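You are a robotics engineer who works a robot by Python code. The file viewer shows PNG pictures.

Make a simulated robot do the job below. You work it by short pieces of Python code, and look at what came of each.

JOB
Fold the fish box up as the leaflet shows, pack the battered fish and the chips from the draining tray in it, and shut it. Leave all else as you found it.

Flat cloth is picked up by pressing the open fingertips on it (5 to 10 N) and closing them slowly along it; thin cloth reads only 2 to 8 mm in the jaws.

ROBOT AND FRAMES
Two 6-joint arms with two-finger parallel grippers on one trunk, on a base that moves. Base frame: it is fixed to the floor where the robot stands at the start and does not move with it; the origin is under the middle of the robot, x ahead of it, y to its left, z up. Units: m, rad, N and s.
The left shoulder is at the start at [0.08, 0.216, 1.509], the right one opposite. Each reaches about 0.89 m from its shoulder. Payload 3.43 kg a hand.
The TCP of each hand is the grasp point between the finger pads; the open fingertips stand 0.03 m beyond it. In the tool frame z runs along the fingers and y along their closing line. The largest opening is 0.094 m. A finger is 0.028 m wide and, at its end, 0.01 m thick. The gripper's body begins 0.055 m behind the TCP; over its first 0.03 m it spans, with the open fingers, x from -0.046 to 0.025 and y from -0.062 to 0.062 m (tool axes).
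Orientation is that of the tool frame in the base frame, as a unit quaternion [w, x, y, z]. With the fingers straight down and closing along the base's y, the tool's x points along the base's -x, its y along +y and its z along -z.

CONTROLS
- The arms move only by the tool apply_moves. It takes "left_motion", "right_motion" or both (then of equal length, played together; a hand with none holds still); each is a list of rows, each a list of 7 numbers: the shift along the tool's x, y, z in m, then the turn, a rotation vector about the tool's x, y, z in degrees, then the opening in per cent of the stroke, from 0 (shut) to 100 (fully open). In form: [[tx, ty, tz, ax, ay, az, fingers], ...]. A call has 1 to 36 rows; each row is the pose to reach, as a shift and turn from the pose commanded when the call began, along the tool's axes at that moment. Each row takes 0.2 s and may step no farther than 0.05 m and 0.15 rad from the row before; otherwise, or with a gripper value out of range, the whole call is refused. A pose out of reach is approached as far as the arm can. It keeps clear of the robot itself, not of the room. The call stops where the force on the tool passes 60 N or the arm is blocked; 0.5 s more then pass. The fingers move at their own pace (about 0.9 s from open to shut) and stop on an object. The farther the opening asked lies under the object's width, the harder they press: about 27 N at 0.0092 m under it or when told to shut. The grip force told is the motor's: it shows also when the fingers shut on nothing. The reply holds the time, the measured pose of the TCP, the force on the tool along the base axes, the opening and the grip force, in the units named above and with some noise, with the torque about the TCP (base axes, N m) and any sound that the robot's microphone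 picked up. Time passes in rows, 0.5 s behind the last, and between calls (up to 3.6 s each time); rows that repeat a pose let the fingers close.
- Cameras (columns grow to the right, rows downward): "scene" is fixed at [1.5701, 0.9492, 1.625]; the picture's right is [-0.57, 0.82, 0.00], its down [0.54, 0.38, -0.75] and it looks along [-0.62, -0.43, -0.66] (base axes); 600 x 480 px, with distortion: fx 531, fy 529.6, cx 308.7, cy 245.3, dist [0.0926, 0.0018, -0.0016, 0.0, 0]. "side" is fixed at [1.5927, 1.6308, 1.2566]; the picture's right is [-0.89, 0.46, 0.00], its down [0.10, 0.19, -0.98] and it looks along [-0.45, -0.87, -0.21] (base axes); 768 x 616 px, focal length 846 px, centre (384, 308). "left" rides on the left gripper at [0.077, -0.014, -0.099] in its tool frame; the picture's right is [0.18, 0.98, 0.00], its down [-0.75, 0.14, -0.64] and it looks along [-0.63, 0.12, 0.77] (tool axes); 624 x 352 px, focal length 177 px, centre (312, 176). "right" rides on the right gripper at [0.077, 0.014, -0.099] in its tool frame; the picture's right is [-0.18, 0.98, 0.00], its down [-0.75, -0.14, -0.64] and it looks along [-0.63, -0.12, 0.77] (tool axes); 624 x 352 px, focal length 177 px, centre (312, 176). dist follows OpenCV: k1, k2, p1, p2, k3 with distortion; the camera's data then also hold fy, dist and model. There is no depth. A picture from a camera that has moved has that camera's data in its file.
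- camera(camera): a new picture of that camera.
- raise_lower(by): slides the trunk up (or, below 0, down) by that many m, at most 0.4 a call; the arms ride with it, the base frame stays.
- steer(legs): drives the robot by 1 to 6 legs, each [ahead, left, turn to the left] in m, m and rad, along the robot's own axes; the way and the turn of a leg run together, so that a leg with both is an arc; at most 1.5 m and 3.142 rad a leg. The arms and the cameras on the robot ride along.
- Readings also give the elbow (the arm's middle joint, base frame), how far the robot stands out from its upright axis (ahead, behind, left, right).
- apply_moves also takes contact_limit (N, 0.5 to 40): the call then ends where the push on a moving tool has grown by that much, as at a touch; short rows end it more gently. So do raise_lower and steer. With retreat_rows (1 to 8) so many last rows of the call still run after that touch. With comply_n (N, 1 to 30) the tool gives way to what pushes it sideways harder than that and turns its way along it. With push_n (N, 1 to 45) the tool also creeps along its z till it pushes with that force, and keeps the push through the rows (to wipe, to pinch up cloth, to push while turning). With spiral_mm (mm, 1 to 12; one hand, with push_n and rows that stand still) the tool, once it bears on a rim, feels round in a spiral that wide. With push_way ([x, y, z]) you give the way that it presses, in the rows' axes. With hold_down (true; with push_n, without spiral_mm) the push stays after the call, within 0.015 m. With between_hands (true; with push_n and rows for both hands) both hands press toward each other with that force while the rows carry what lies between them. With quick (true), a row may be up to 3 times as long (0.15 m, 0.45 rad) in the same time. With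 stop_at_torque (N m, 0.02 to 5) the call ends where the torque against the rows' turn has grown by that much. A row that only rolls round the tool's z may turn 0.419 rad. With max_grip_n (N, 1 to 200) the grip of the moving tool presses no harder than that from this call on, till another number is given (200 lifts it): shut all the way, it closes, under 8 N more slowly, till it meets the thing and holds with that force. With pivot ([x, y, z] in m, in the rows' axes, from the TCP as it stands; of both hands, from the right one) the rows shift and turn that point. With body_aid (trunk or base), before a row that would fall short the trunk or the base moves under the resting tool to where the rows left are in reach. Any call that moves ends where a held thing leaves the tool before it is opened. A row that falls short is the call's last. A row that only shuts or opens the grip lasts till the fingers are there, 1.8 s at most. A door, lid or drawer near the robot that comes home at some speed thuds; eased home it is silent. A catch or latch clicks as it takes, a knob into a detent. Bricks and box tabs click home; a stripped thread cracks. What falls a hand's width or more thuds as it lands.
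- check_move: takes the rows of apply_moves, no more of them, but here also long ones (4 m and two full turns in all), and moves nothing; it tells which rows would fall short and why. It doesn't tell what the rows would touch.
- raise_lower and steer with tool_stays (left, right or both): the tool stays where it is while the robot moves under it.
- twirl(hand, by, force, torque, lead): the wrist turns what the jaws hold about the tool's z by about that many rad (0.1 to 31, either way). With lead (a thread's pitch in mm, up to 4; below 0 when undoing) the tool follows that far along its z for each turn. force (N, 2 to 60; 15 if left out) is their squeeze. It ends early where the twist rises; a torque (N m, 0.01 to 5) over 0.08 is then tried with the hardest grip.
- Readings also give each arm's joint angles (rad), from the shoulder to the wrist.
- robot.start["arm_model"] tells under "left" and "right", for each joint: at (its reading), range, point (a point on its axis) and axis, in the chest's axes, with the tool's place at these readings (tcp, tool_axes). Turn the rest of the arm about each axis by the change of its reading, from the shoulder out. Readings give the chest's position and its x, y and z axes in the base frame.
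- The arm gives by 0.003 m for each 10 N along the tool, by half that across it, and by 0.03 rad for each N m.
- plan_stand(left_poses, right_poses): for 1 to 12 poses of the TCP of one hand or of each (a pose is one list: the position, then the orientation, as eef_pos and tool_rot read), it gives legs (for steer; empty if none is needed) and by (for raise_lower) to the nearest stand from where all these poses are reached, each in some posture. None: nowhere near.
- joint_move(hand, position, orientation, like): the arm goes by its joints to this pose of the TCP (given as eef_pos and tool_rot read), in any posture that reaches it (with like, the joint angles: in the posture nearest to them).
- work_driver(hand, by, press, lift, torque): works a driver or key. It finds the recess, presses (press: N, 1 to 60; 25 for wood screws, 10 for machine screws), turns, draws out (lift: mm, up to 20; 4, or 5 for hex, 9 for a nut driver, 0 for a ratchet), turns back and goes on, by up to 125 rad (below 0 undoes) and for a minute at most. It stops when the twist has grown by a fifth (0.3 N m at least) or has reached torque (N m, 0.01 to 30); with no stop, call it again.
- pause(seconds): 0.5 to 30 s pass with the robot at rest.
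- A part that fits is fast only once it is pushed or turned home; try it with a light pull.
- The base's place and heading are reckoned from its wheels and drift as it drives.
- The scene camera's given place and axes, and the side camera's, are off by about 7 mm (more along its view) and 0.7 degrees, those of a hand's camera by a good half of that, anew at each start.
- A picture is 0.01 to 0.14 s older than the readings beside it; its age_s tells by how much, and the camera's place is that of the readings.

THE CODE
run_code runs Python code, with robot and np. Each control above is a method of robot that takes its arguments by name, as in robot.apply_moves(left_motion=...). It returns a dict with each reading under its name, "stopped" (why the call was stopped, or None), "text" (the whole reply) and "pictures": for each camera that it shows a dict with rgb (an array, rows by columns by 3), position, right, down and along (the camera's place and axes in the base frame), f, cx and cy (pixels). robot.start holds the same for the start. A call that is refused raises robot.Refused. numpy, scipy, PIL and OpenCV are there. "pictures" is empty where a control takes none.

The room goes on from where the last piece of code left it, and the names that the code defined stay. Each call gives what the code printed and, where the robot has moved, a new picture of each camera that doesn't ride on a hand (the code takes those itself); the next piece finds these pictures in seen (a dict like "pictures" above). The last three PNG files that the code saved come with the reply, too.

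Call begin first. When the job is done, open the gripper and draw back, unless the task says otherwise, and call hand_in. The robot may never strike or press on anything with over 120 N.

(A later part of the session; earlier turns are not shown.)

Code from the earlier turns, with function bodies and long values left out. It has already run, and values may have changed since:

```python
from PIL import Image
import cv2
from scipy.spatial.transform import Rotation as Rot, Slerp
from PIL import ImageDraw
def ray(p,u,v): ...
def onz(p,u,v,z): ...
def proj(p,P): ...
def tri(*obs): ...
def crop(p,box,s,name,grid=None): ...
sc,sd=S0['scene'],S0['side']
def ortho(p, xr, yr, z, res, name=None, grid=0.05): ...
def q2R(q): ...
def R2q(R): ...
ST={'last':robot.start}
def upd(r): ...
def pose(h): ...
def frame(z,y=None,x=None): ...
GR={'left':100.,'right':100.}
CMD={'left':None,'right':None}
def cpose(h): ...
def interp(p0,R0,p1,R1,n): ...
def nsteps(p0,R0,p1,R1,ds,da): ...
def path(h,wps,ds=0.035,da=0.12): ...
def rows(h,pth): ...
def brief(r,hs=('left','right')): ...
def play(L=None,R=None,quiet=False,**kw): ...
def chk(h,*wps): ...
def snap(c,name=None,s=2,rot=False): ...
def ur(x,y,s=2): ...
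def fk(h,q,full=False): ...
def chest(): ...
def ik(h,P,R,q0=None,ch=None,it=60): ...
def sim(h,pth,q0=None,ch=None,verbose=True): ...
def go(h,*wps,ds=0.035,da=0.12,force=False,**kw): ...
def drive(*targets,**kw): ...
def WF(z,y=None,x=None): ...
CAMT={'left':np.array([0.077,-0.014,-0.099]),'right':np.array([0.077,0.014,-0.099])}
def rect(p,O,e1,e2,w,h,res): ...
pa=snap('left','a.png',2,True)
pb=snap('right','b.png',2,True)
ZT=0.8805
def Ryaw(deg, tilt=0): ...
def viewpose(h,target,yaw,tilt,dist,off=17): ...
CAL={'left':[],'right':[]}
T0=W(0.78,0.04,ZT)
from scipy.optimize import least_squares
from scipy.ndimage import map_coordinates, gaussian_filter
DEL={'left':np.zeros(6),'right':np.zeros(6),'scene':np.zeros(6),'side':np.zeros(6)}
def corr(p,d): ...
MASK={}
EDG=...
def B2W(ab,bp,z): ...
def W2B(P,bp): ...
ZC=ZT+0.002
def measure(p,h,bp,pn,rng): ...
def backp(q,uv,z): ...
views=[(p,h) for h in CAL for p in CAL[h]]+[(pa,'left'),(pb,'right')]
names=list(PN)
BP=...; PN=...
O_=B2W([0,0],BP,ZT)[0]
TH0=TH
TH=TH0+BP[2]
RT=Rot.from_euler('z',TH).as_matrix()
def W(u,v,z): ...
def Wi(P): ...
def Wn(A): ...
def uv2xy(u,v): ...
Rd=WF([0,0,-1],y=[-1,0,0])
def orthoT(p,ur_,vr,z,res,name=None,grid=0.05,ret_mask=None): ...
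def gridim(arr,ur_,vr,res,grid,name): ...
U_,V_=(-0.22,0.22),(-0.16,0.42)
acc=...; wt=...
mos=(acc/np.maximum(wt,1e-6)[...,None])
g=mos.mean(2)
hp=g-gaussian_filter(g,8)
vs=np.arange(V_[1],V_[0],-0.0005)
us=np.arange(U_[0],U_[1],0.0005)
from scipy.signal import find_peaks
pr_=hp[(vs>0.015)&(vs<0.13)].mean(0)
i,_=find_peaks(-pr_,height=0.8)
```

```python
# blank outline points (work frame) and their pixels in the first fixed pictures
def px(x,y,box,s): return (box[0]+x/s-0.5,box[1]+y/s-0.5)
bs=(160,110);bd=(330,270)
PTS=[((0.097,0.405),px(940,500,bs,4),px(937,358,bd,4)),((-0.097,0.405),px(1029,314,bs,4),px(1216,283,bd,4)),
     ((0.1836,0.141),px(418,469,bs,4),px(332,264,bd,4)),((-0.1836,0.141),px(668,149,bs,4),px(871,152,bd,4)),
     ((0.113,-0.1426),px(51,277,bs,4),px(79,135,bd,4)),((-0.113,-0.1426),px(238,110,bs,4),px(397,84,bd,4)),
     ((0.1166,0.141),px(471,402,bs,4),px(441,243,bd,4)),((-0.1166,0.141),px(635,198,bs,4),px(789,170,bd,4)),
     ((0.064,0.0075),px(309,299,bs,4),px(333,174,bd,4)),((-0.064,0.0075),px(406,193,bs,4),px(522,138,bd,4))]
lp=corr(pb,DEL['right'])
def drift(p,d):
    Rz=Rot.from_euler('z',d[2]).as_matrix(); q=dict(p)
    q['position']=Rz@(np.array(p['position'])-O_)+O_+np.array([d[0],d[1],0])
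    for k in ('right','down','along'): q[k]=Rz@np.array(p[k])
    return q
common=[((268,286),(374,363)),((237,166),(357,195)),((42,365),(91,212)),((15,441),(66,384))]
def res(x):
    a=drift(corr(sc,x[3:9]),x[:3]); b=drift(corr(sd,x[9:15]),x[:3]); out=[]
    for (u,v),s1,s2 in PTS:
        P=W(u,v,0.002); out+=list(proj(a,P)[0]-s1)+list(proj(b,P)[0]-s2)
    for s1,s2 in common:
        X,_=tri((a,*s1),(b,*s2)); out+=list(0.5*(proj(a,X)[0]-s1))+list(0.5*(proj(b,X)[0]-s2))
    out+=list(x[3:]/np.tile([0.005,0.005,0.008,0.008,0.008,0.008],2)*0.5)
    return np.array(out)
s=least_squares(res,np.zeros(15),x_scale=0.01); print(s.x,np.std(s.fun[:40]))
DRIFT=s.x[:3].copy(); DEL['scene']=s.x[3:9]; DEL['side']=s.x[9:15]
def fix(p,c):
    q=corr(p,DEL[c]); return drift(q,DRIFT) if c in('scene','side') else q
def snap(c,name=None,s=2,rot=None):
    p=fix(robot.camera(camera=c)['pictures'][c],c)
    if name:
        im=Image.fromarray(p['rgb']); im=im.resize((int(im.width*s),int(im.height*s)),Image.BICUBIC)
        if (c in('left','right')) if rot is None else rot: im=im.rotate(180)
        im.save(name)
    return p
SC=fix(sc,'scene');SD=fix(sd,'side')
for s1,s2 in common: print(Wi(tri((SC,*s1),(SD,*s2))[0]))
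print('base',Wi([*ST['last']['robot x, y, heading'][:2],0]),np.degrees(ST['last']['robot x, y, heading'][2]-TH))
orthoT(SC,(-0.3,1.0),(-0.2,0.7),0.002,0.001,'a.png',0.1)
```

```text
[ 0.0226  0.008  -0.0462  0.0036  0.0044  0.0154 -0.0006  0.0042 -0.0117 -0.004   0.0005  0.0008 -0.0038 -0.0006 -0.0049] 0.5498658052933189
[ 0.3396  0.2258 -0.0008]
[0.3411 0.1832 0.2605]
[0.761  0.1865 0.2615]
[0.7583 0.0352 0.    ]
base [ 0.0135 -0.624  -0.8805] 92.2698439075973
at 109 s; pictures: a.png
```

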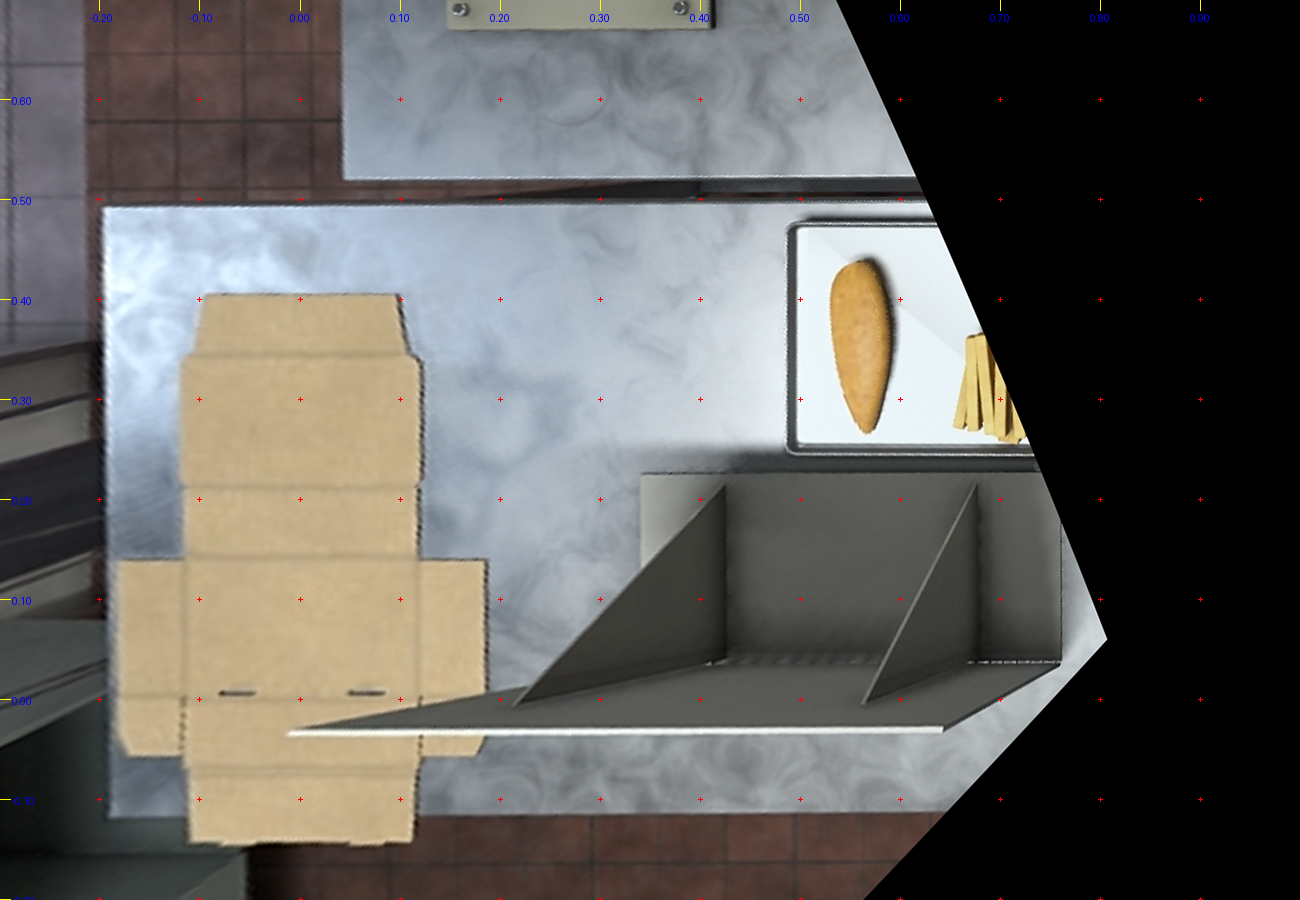

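```python
L=path('left',[(W(-0.2,-0.15,0.15),Rd)]);R=path('right',[(W(0.2,-0.15,0.15),Rd)])
if sim('left',L) and sim('right',R): play(L,R,quiet=True)
drive((*uv2xy(0.0,-0.47),TH+np.pi/2))
def regblank(views,bp0=None,edges=None):
    # pose of the flat blank in the work frame
    global BP,ZC
    bp=np.zeros(3) if bp0 is None else np.array(bp0,float)
    for rng in (0.009,0.005,0.003):
        M=[measure2(p,h,bp,rng,edges) for p,h in views]
        def res(x):
            out=[]
            for (p,h),m in zip(views,M):
                if len(m)==0: continue
                Q=Wi(backp(p,m[:,1:],ZC)); c,s=np.cos(x[2]),np.sin(x[2]); du,dv=Q[:,0]-x[0],Q[:,1]-x[1]
                ab=np.stack([c*du+s*dv,-s*du+c*dv],1)
                out.append([ab[i,0 if EDG[int(k)][0]=='a' else 1]-EDG[int(k)][2]*PN[EDG[int(k)][1]] for i,k in enumerate(m[:,0])])
            return np.concatenate(out)*1000
        s=least_squares(res,bp,loss='soft_l1',f_scale=0.7,x_scale=0.001); bp=s.x
    print('blank',bp[:2],np.degrees(bp[2]).round(2),len(s.fun),np.median(np.abs(s.fun)).round(2)); return bp
def measure2(q,h,bp,rng,edges=None):
    Y=gaussian_filter(q['rgb'][...,0].astype(float)-q['rgb'][...,2],0.5); out=[]; c,s_=np.cos(bp[2]),np.sin(bp[2])
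    for k,(ax,nm,sg,(t0,t1),o) in enumerate(EDG):
        if edges and nm not in edges: continue
        n=max(2,int(abs(t1-t0)/0.006))
        for t in np.linspace(t0,t1,n):
            rr=rng if not nm.startswith(('sb0','sb1')) else min(rng,0.004)
            ds=np.linspace(-rr,rr,41); val=sg*PN[nm]+o*ds
            ab=np.stack([val,np.full(41,t)],1) if ax=='a' else np.stack([np.full(41,t),val],1)
            uv=proj(q,Wn(np.stack([bp[0]+c*ab[:,0]-s_*ab[:,1],bp[1]+s_*ab[:,0]+c*ab[:,1],np.full(41,0.002)],1)))
            H,Wd=Y.shape
            if uv.min()<2 or uv[:,0].max()>Wd-3 or uv[:,1].max()>H-3: continue
            if h in MASK and MASK[h][uv[:,1].astype(int),uv[:,0].astype(int)].any(): continue
            y=map_coordinates(Y,[uv[:,1],uv[:,0]],order=1); i1=np.argmin(y)
            if i1<3: continue
            hi=y[:i1].max(); lo=y[i1]
            if hi<35 or hi-lo<0.5*hi: continue
            th=(hi+lo)/2; j=i1
            while j>0 and y[j-1]<th: j-=1
            if j==0: continue
            f=(y[j-1]-th)/(y[j-1]-y[j]); out.append((k,*(uv[j-1]+f*(uv[j]-uv[j-1]))))
    return np.array(out)
L=path('left',[(W(-0.12,0.03,0.14),Rd)]);R=path('right',[(W(0.12,0.03,0.14),Rd)])
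if sim('left',L) and sim('right',R): play(L,R)
robot.pause(seconds=0.5)
pa=snap('left','a.png');pb=snap('right','b.png')
b1=regblank([(pa,'left')]);b2=regblank([(pb,'right')])
```

```text
left sim worst 0.0 margins [1.79 1.3  0.78 2.86 0.06 2.91] bad [] 0 of 3 q [-0.03  0.15  0.    1.79 -0.   -1.94 -0.  ]
right sim worst 0.0 margins [1.78 1.27 0.73 2.86 0.06 2.92] bad [] 0 of 3 q [-0.05  0.12  0.    1.83  0.   -1.95  0.08]
t=112.8 stopped=None
 left: p=[0.5661 0.1743 1.0292] z=[ 0.002 -0.004 -1.   ] y=[-0.992 -0.127 -0.001] F=[-0.3, -0.8, 0.1] w=0.0939 gf=0.2
 right: p=[0.9607 0.2223 1.0315] z=[-0.001 -0.002 -1.   ] y=[-0.992 -0.127  0.002] F=[0.7, 0.7, -0.6] w=0.094 gf=0.0
[0.837, -0.2709, 1.729] [0.527, 0.405, 0.331, 0.366]
left sim worst 0.0 margins [1.67 1.32 0.82 2.86 0.09 2.79] bad [] 0 of 3 q [-0.2   0.22  0.    1.67 -0.   -1.88  0.21]
right sim worst 0.0 margins [1.62 1.3  0.78 2.86 0.08 2.76] bad [] 0 of 3 q [-0.25  0.23  0.    1.65 -0.   -1.88  0.24]
t=113.9 stopped=None
 left: p=[0.6323 0.2026 1.0219] z=[ 0.004  0.002 -1.   ] y=[-0.985 -0.17  -0.004] F=[-0.5, 0.5, 0.2] w=0.0939 gf=0.1
 right: p=[0.8667 0.243  1.0219] z=[ 0.003  0.003 -1.   ] y=[-0.987 -0.163 -0.003] F=[0.1, -0.8, 0.3] w=0.094 gf=0.1
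 left joints allow a turn about the tool's z of: [3.142, -2.793] | right joints allow a turn about the tool's z of: [2.618, -3.142]
blank [0.0009 0.0015] 0.04 105 0.51
blank [0.0011 0.0015] 0.06 109 0.3
at 114 s; pictures: scene, side, a.png, b.png
```

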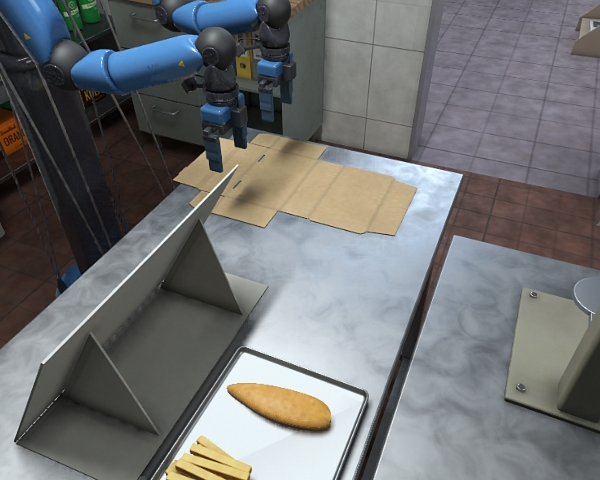

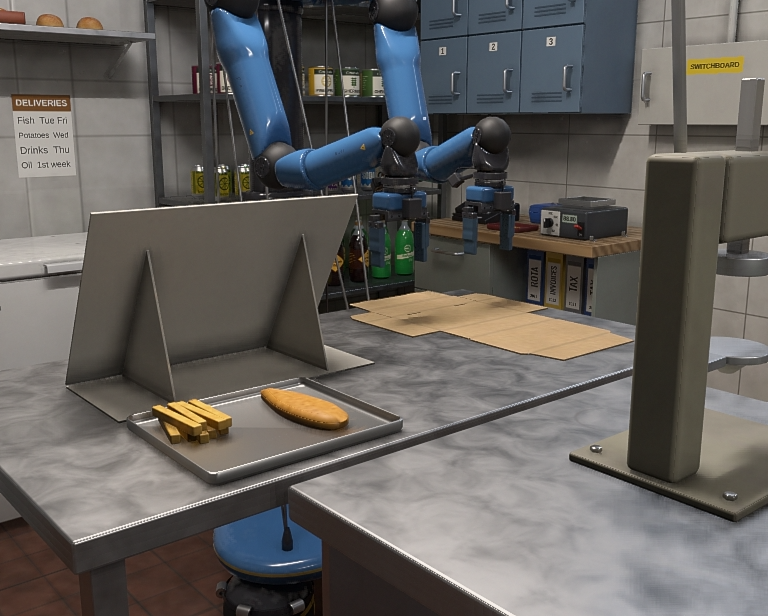

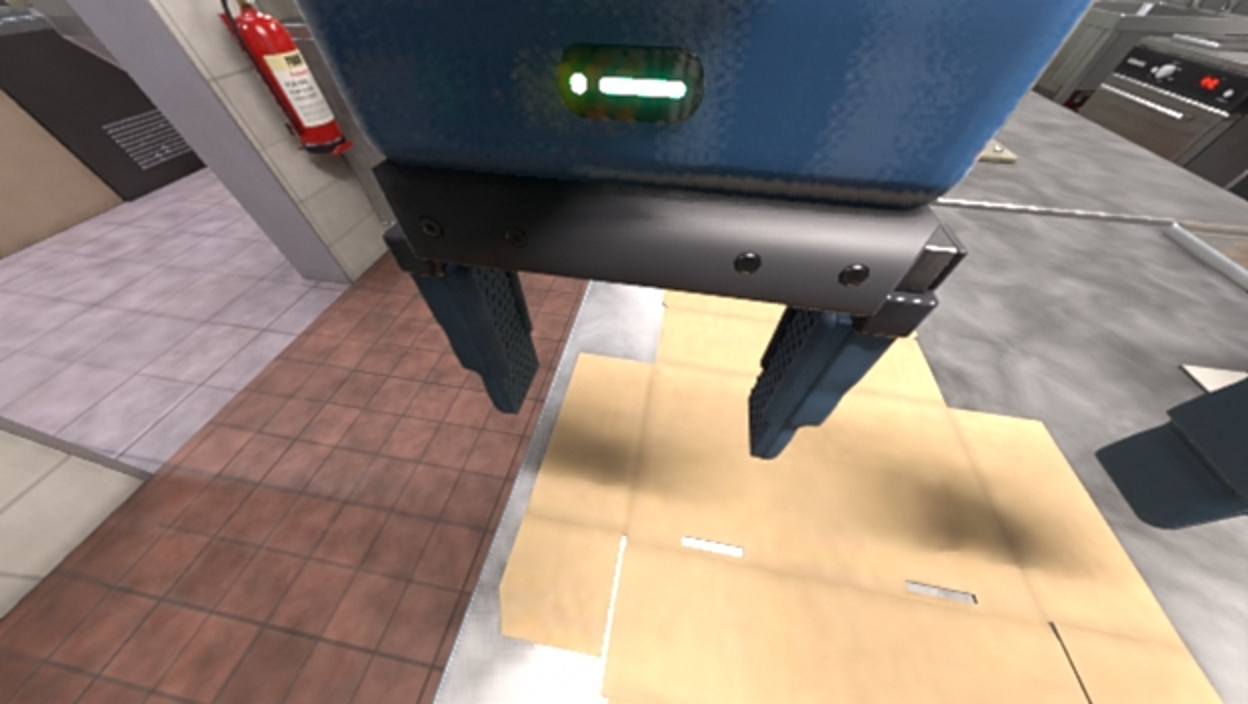

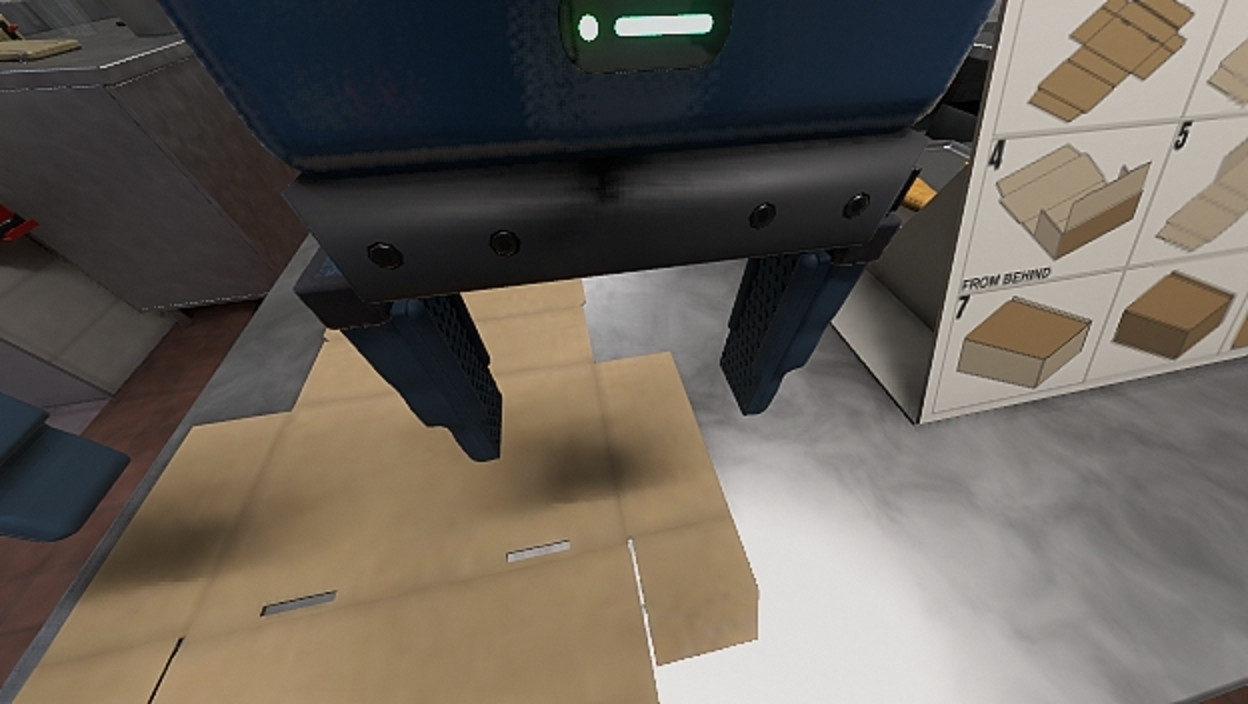

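```python
def shiftframe(d):
    global O_,DRIFT
    O_=O_+RT@np.array([d[0],d[1],0]); DRIFT[:2]+=(RT@np.array([d[0],d[1],0]))[:2]
shiftframe((0.001,0.0015))
L=path('left',[(W(-0.14,0.03,0.13),Ryaw(-90,35))]);R=path('right',[(W(0.06,0.03,0.10),Ryaw(90),50)])
if sim('left',L) and sim('right',R): play(L,R)
robot.pause(seconds=0.5)
pa=snap('left','a.png')
P,R_=pose('right')
Image.fromarray(rect(pa,P-R_[:,2]*0.04+R_[:,0]*(-0.014),R_[:,1],R_[:,2],0.2,0.16,0.0002)).save('b.png')
```

```text
left sim worst 0.0 margins [1.68 1.27 0.82 2.24 0.16 1.44] bad [] 0 of 14 q [ 0.12  0.19  0.    1.56  0.62 -1.78 -1.56]
right sim worst 0.0001 margins [1.5  1.39 0.93 2.86 0.14 1.8 ] bad [] 0 of 14 q [-0.37  0.27  0.    1.46  0.   -1.73 -1.2 ]
t=117.6 stopped=None
 left: p=[0.6123 0.2012 1.0123] z=[ 0.568  0.097 -0.817] y=[-0.166  0.986  0.002] F=[-0.3, 0.4, -0.3] w=0.0939 gf=0.1
 right: p=[0.8075 0.2343 0.981 ] z=[-0.002 -0.004 -1.   ] y=[ 0.165 -0.986  0.004] F=[0.0, 1.3, 0.0] w=0.0467 gf=0.1
 left joints allow a turn about the tool's z of: [1.396, -4.538] | right joints allow a turn about the tool's z of: [4.189, -1.745]
at 118 s; pictures: scene, side, a.png, b.png
```

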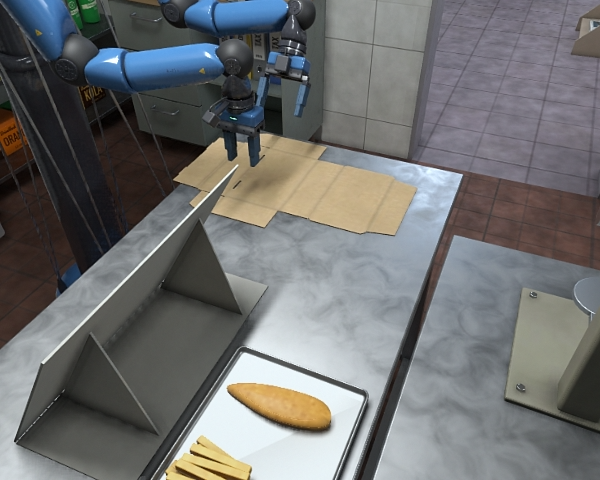

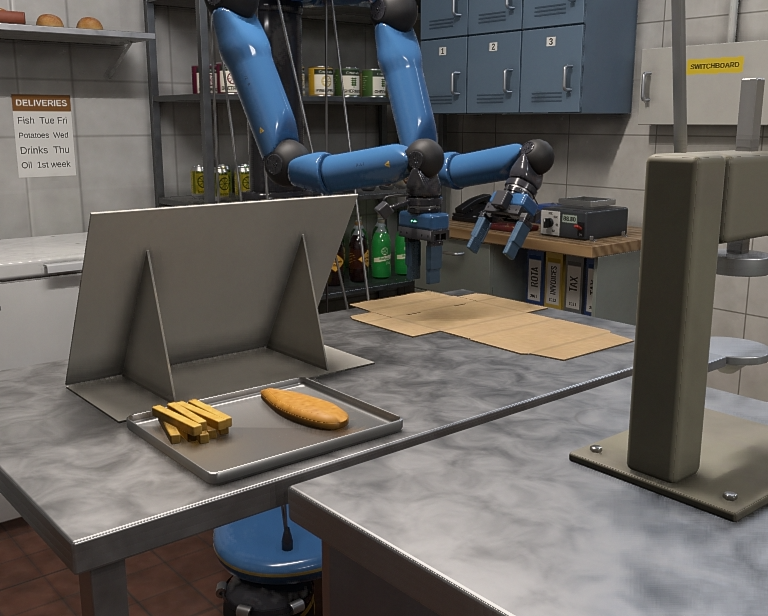

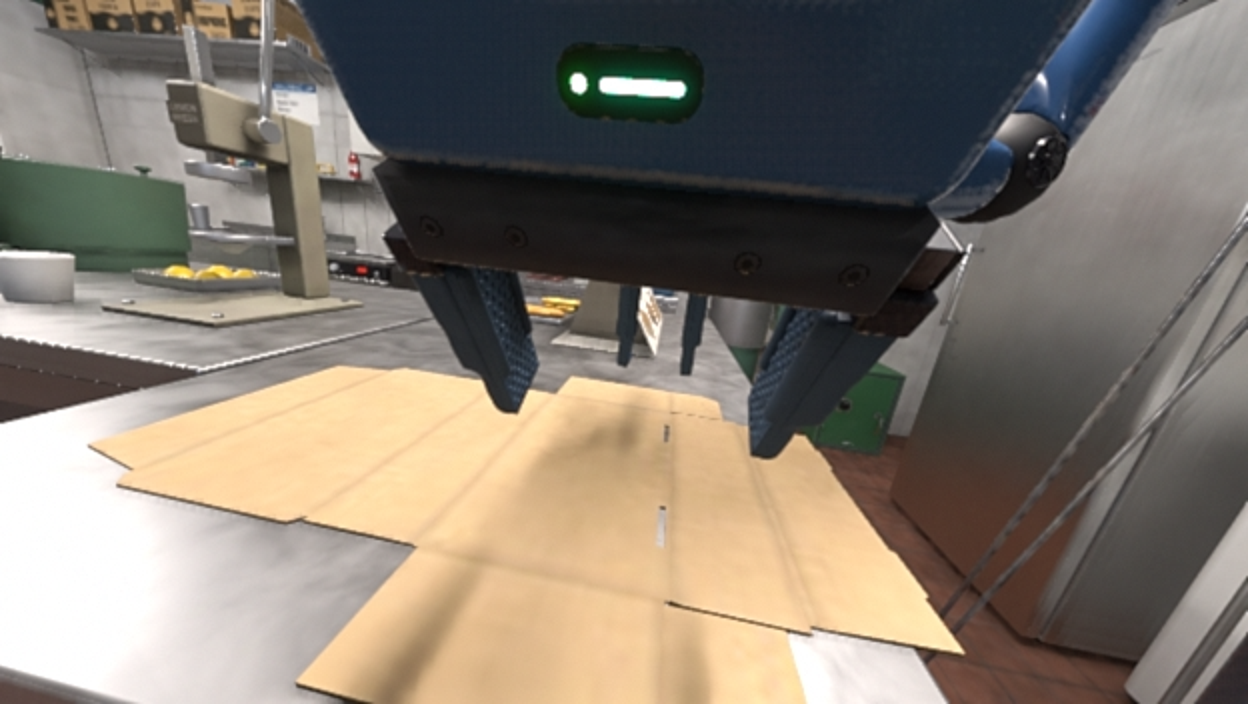

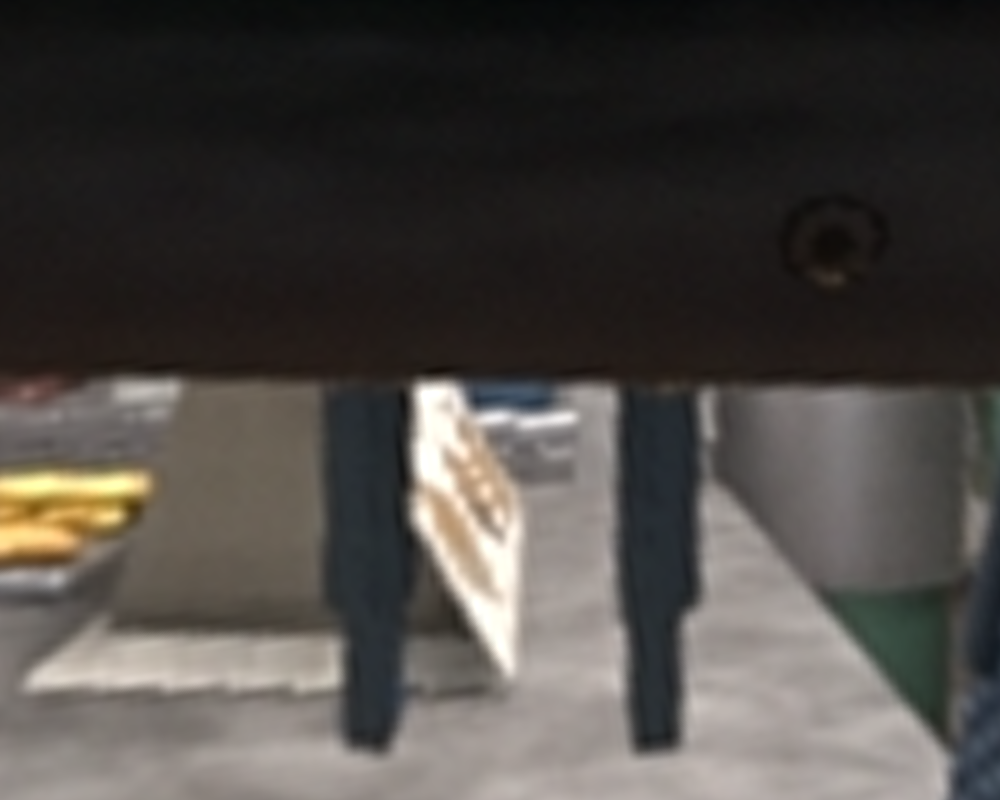

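```python
def brief(r,hs=('left','right')):
    s=f"t={r.get('clock')}"+(f" STOP {r['stopped'][:90]}" if r.get('stopped') else '')
    for h in hs:
        if h+'_eef_pos' in r:
            R=RT.T@q2R(r[h+'_tool_rot'])
            s+=f"\n {h}: p={Wi(r[h+'_eef_pos'])} z={R[:,2].round(3)} y={R[:,1].round(3)} F={(RT.T@np.array(r.get(h+'_mean force',r[h+'_force']))).round(2)} w={r[h+'_width']} gf={r[h+'_finger_force']}"
    known=('clock','left_','right_','trunk travel','robot x','stands out','chest ','left joints allow','right joints allow','stopped in row')
    ex=[l for l in r['text'].split('\n') if not l.startswith(known)]
    if ex: s+="\n ** "+" | ".join(ex)
    print(s)
def play(L=None,R=None,quiet=False,**kw):
    P={h:p for h,p in (('left',L),('right',R)) if p}
    n=max(len(p) for p in P.values())
    for h in P: P[h]=P[h]+[P[h][-1]]*(n-len(P[h]))
    for i in range(0,n,36):
        args={h+'_motion':rows(h,p[i:i+36]) for h,p in P.items()}
        r=upd(robot.apply_moves(**args,**kw)); bad=False
        for h,p in P.items():
            e=p[i:i+36][-1]; GR[h]=e[2]
            pm,Rm=pose(h)
            dev=np.linalg.norm(pm-e[0]); da=np.linalg.norm(Rot.from_matrix(Rm.T@e[1]).as_rotvec())
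            if r['stopped'] or dev>0.012 or da>0.08 or 'push_n' in kw or 'comply_n' in kw or 'out of reach' in r['text']:
                CMD[h]=None
                if not r['stopped'] and not('push_n' in kw or 'comply_n' in kw): print('OFF',h,dev,da); bad=True
            else: CMD[h]=(e[0],e[1])
        known=('clock','left_','right_','trunk travel','robot x','stands out','chest ','left joints allow','right joints allow','stopped in row')
        ex=[l for l in r['text'].split('\n') if not l.startswith(known)]
        if ex and (quiet or i+36<n): print('**',ex)
        if r['stopped'] or bad: break
    if not quiet or (r['stopped'] and 'contact_limit' not in kw): brief(r,tuple(P))
    return r
def upd(r):
    if 'left_eef_pos' in r or 'right_eef_pos' in r:
        d={k:v for k,v in ST['last'].items() if 'mean force' not in k}; d.update(r); ST['last']=d
    return r
def tips(R,g):
    w=0.094*g/100/2
    return np.array([[x,s*(w+t),0.03] for x in(-0.014,0.014) for s in(-1,1) for t in(0,0.01)])@R.T
def lowoff(R,g): return -tips(R,g)[:,2].min()
def force(t=1.0,pr=True):
    r=upd(robot.pause(seconds=t)); F={h:RT.T@np.array(r[h+'_mean force']) for h in('left','right')}
    if pr: print('F',{h:F[h].round(2) for h in F},{h:Wi(pose(h)[0]) for h in F})
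    return F
def touch(h,d,dist,lim=2.5,ds=0.001):
    p,R=cpose(h); r=go(h,(p+RT@np.array(d,float)*dist,R),ds=ds,contact_limit=lim,quiet=True)
    F=force(0.6,False)[h]; P=Wi(pose(h)[0])
    print(h,'touch',bool(r['stopped']),P,F.round(2)); return P,F,bool(r['stopped'])
def rel(h,d,**kw):
    p,R=cpose(h); return go(h,(p+RT@np.array(d,float),R),**kw)
RL=Ryaw(-90,30); RR=Ryaw(90)
go('right',(W(0.15,0.07,0.06),RR,60),(W(0.15,0.07,0.037),RR,60),quiet=True)
go('left',(W(-0.09,0.075,0.07),RL,90),(W(-0.09,0.075,lowoff(RL,90)+0.007),RL,90),quiet=True)
touch('left',(0,0,-1),0.012,4); print(lowoff(RL,90))
touch('right',(0,0,-1),0.012,3)
go('right',(W(0.15,0.07,0.04),RR,60),(W(0.203,0.07,0.04),RR,60),(W(0.203,0.07,0.035),RR,60),quiet=True)
touch('right',(0,0,-1),0.012,3)
pa=snap('left','a.png');pb=snap('right','b.png')
```

```text
left touch True [-0.0906  0.0739  0.0356] [ 0.12 -0.23  1.4 ]
0.03298076211353316
right touch True [0.1484 0.0715 0.0326] [-0.28 -0.95  1.32]
right touch True [0.2026 0.0686 0.0292] [-0.05 -0.35  0.62]
at 130 s; pictures: scene, side, a.png, b.png
```

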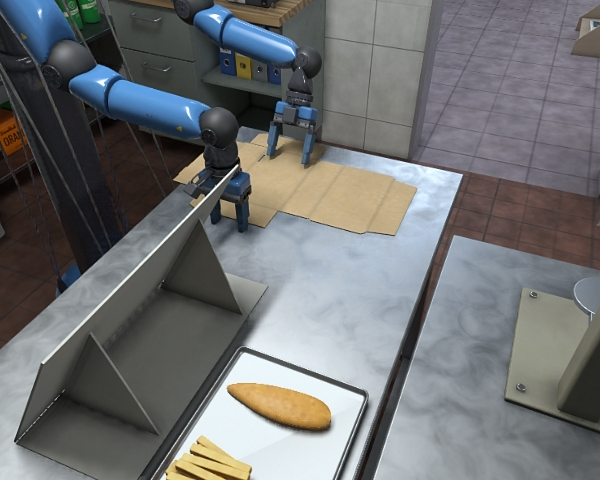

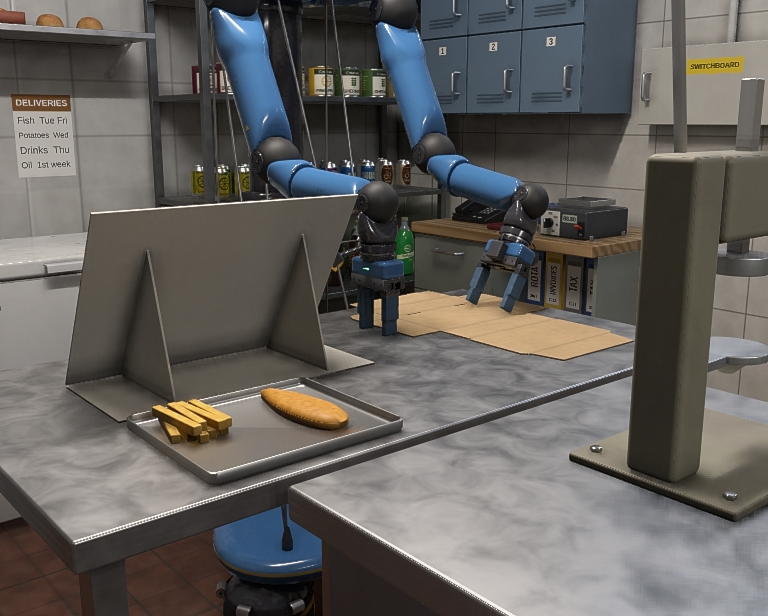

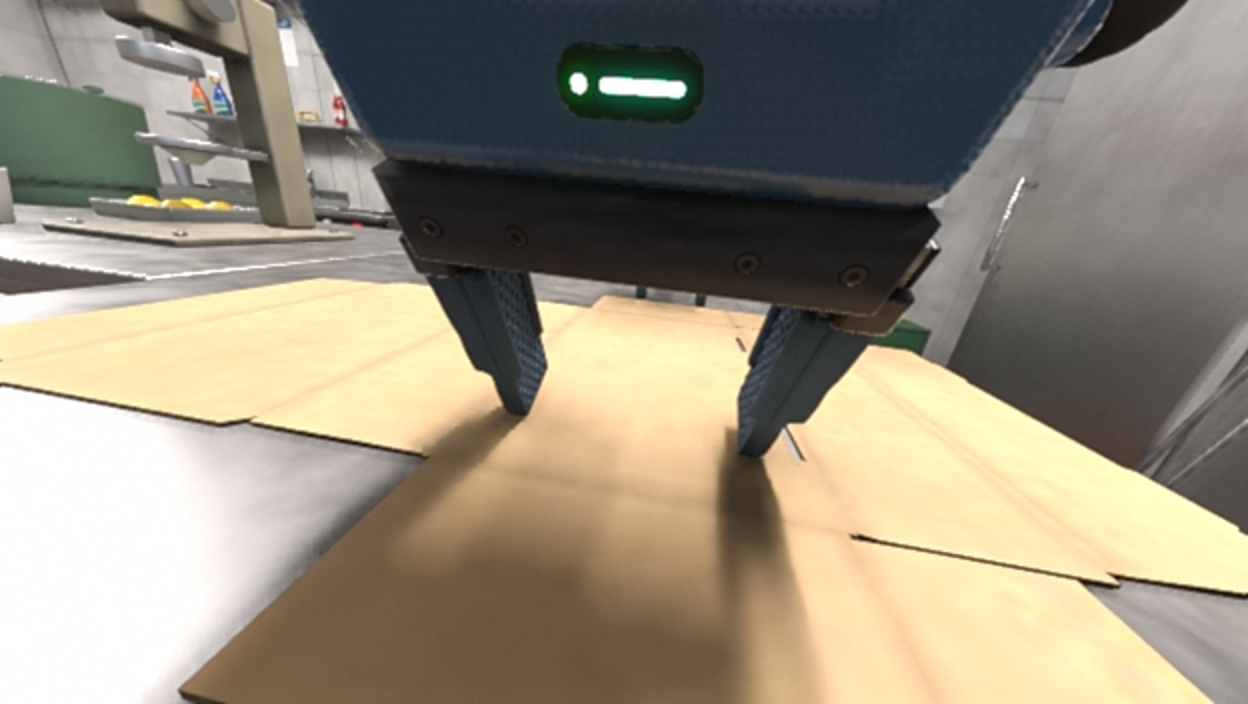

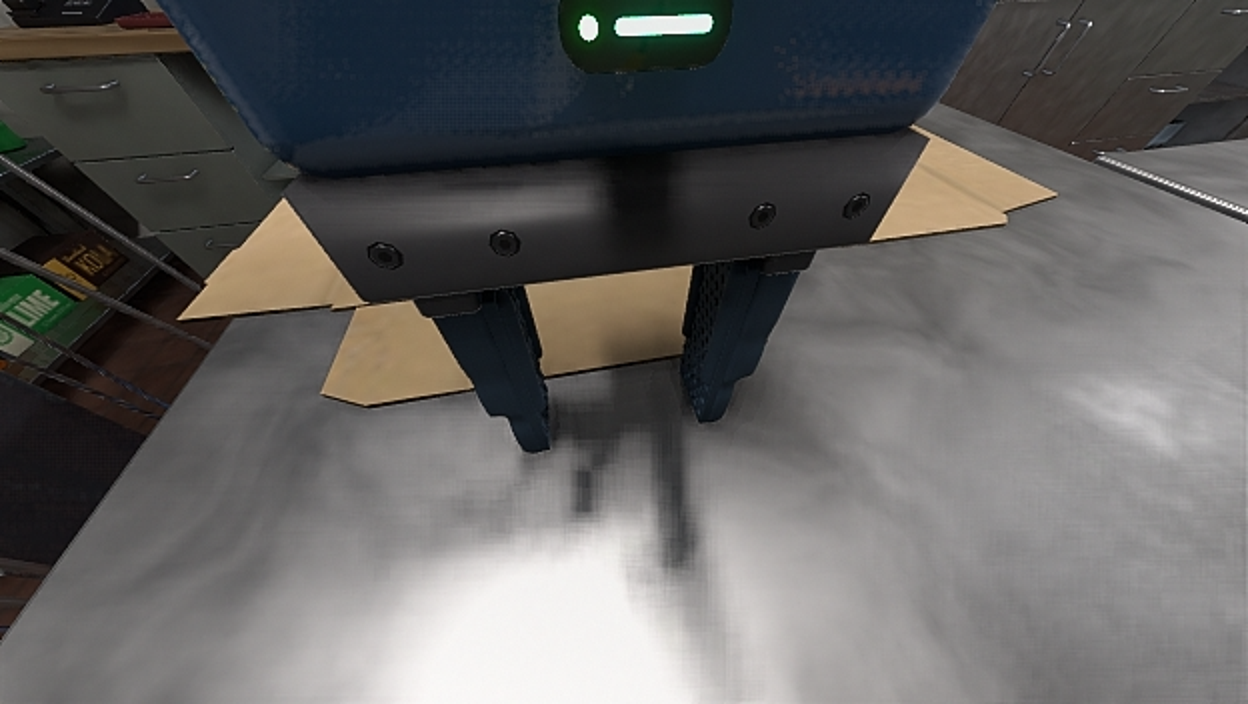

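```python
rel('left',(0,0,-0.004),ds=0.001,quiet=True); force(0.6)
rel('right',(0,0,0.0006),ds=0.001,quiet=True)
P,F,ok=touch('right',(-1,0,0),0.012,3)
force(0.6)
```

```text
F {'left': array([ 0.47, -1.51,  7.16]), 'right': array([-0.01, -0.09, -0.06])} {'left': array([-0.0909,  0.0745,  0.0354]), 'right': array([0.2028, 0.0682, 0.0293])}
right touch True [0.1956 0.0688 0.0296] [-0.13 -0.26  0.51]
F {'left': array([-0.19,  0.36,  1.03]), 'right': array([-0.13, -0.11,  0.73])} {'left': array([-0.0901,  0.0753,  0.0349]), 'right': array([0.1956, 0.0688, 0.0296])}
at 136 s; pictures: scene, side
```

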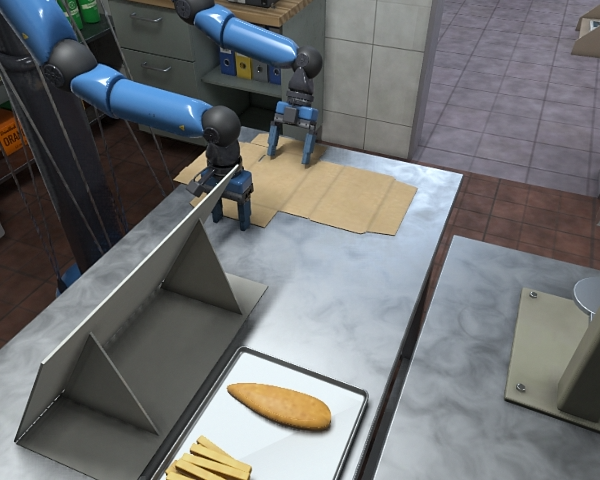

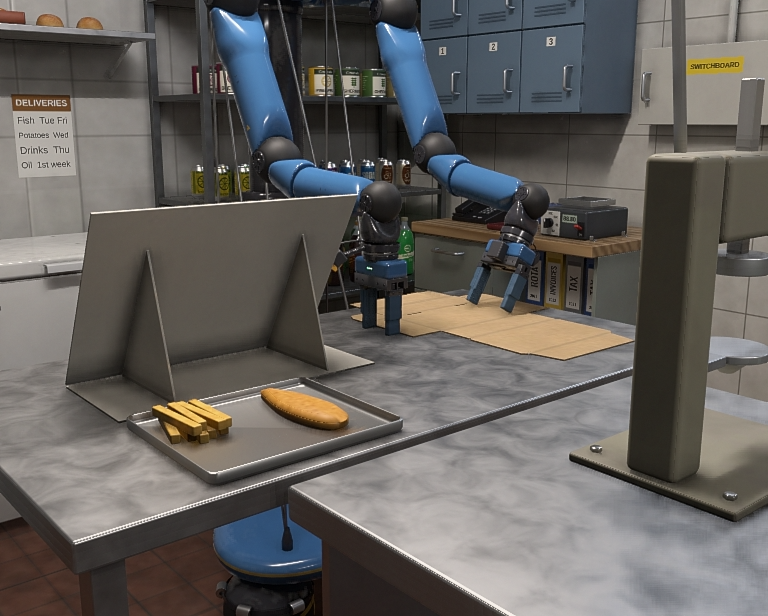

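```python
def hold(h,n=10,way=(0,0,-1),nrows=6):
    CMD[h]=None; p,R=pose(h)
    r=upd(robot.apply_moves(**{h+'_motion':[[0,0,0,0,0,0,GR[h]]]*nrows},push_n=n,push_way=[float(x) for x in R.T@RT@np.array(way,float)],hold_down=True))
    CMD[h]=None; brief(r,(h,)); return r
def pushmove(h,wps,n,way,ds=0.002,**kw):
    CMD[h]=None; p,R=pose(h)
    pth=path(h,wps,ds=ds)
    return play(**{('L' if h=='left' else 'R'):pth},push_n=n,push_way=[float(x) for x in R.T@RT@np.array(way,float)],**kw)
hold('left',12)
p,R=pose('right')
r=pushmove('right',[(p,R)]*5+[(p+np.array([0,0,0.015]),R)],2.5,(-1,0,0),ds=0.0015)
force(0.6)
pb=snap('right','b.png');pa=snap('left','a.png')
```

```text
t=137.4
 left: p=[-0.0902  0.0753  0.0346] z=[ 0.504 -0.002 -0.864] y=[ 0.002  1.    -0.001] F=[-0.   -1.46 10.64] w=0.0849 gf=0.0
t=140.8
 right: p=[0.1916 0.0676 0.0449] z=[ 0.  0. -1.] y=[-0.001 -1.     0.   ] F=[ 0.21  0.07 -0.5 ] w=0.0567 gf=0.2
F {'left': array([ 0.11, -1.71, 12.22]), 'right': array([0.14, 0.34, 0.01])} {'left': array([-0.0902,  0.0753,  0.0346]), 'right': array([0.1918, 0.0677, 0.0449])}
at 141 s; pictures: scene, side, b.png, a.png
```

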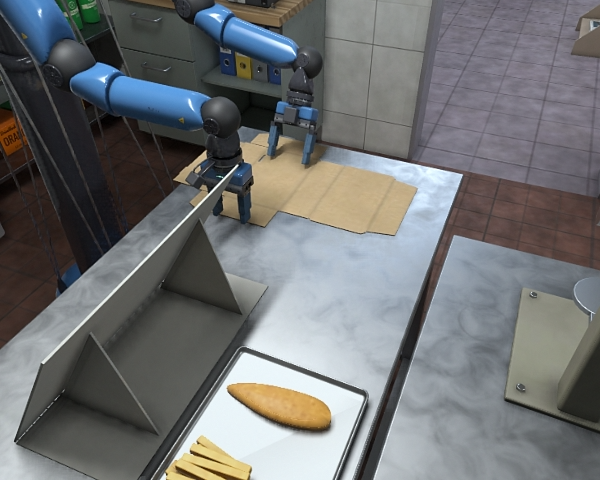

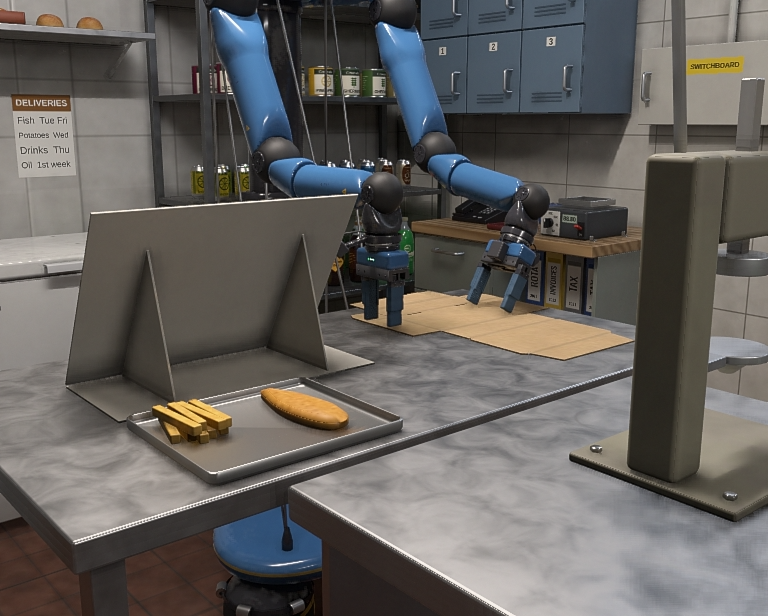

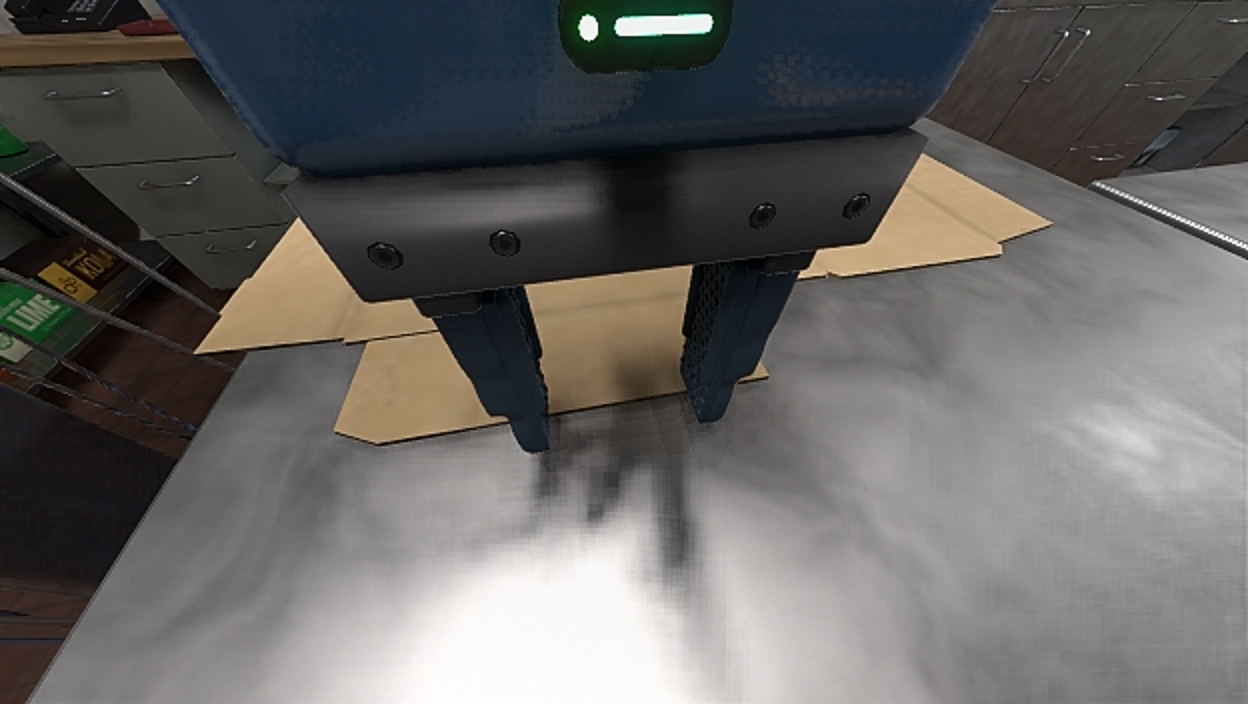

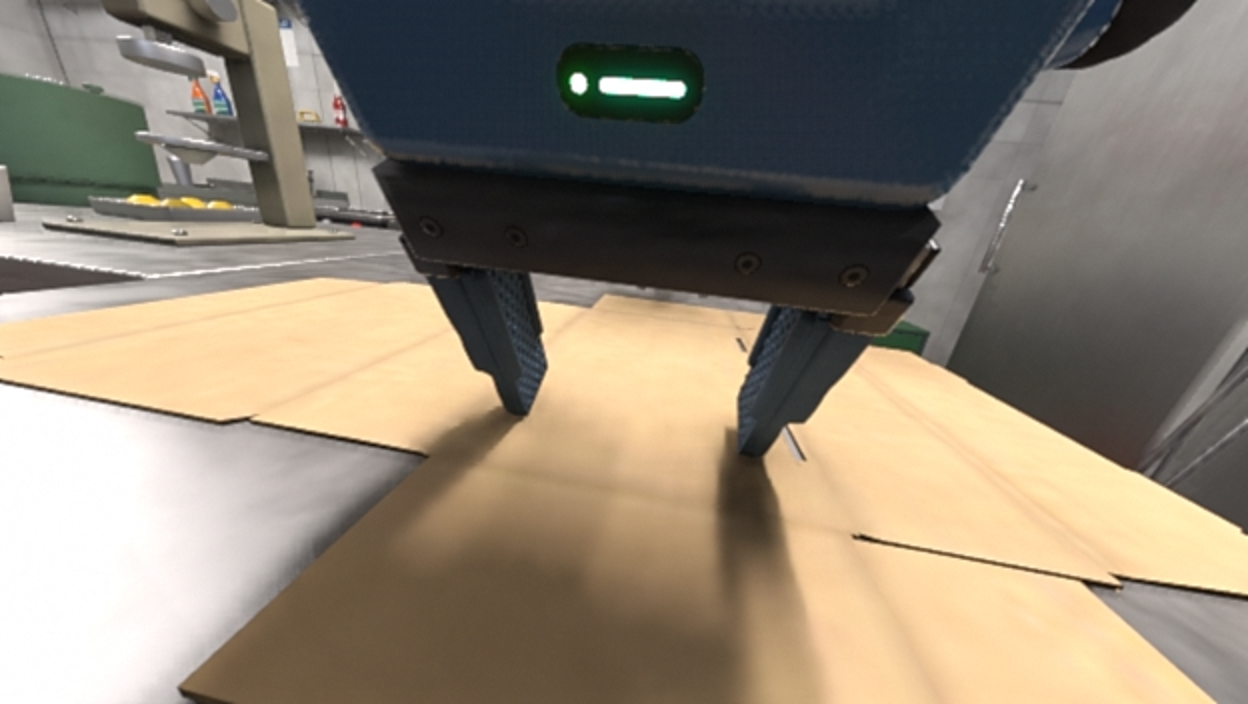

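```python
def Rroll(yaw,roll):
    # fingers down, then leaned about the tool's x by roll (deg)
    return Ryaw(yaw)@Rot.from_euler('x',roll,degrees=True).as_matrix()
RR=Rroll(0,-2.5); print((RT.T@RR).round(3))
def tcp_for(pt,R,loc): return W(*pt)-R@np.array(loc,float)
# outer (+u) finger is at tool y=-w/2
pad=(0,-0.047,0.03)
go('right',(W(0.19,0.07,0.07),None,100),(tcp_for((0.192,0.07,0.035),RR,pad),RR),(tcp_for((0.192,0.07,0.006),RR,pad),RR),quiet=True)
P,F,ok=touch('right',(0,0,-1),0.012,2.5)
print('pad',Wi(pose('right')[0]+pose('right')[1]@pad))
pb=snap('right','b.png')
```

```text
[[-0.    -0.999 -0.044]
 [-1.    -0.    -0.   ]
 [ 0.     0.044 -0.999]]
right touch True [0.1462 0.0692 0.0326] [-0.23  0.38  0.01]
pad [0.192  0.0694 0.0007]
at 148 s; pictures: scene, side, b.png
```

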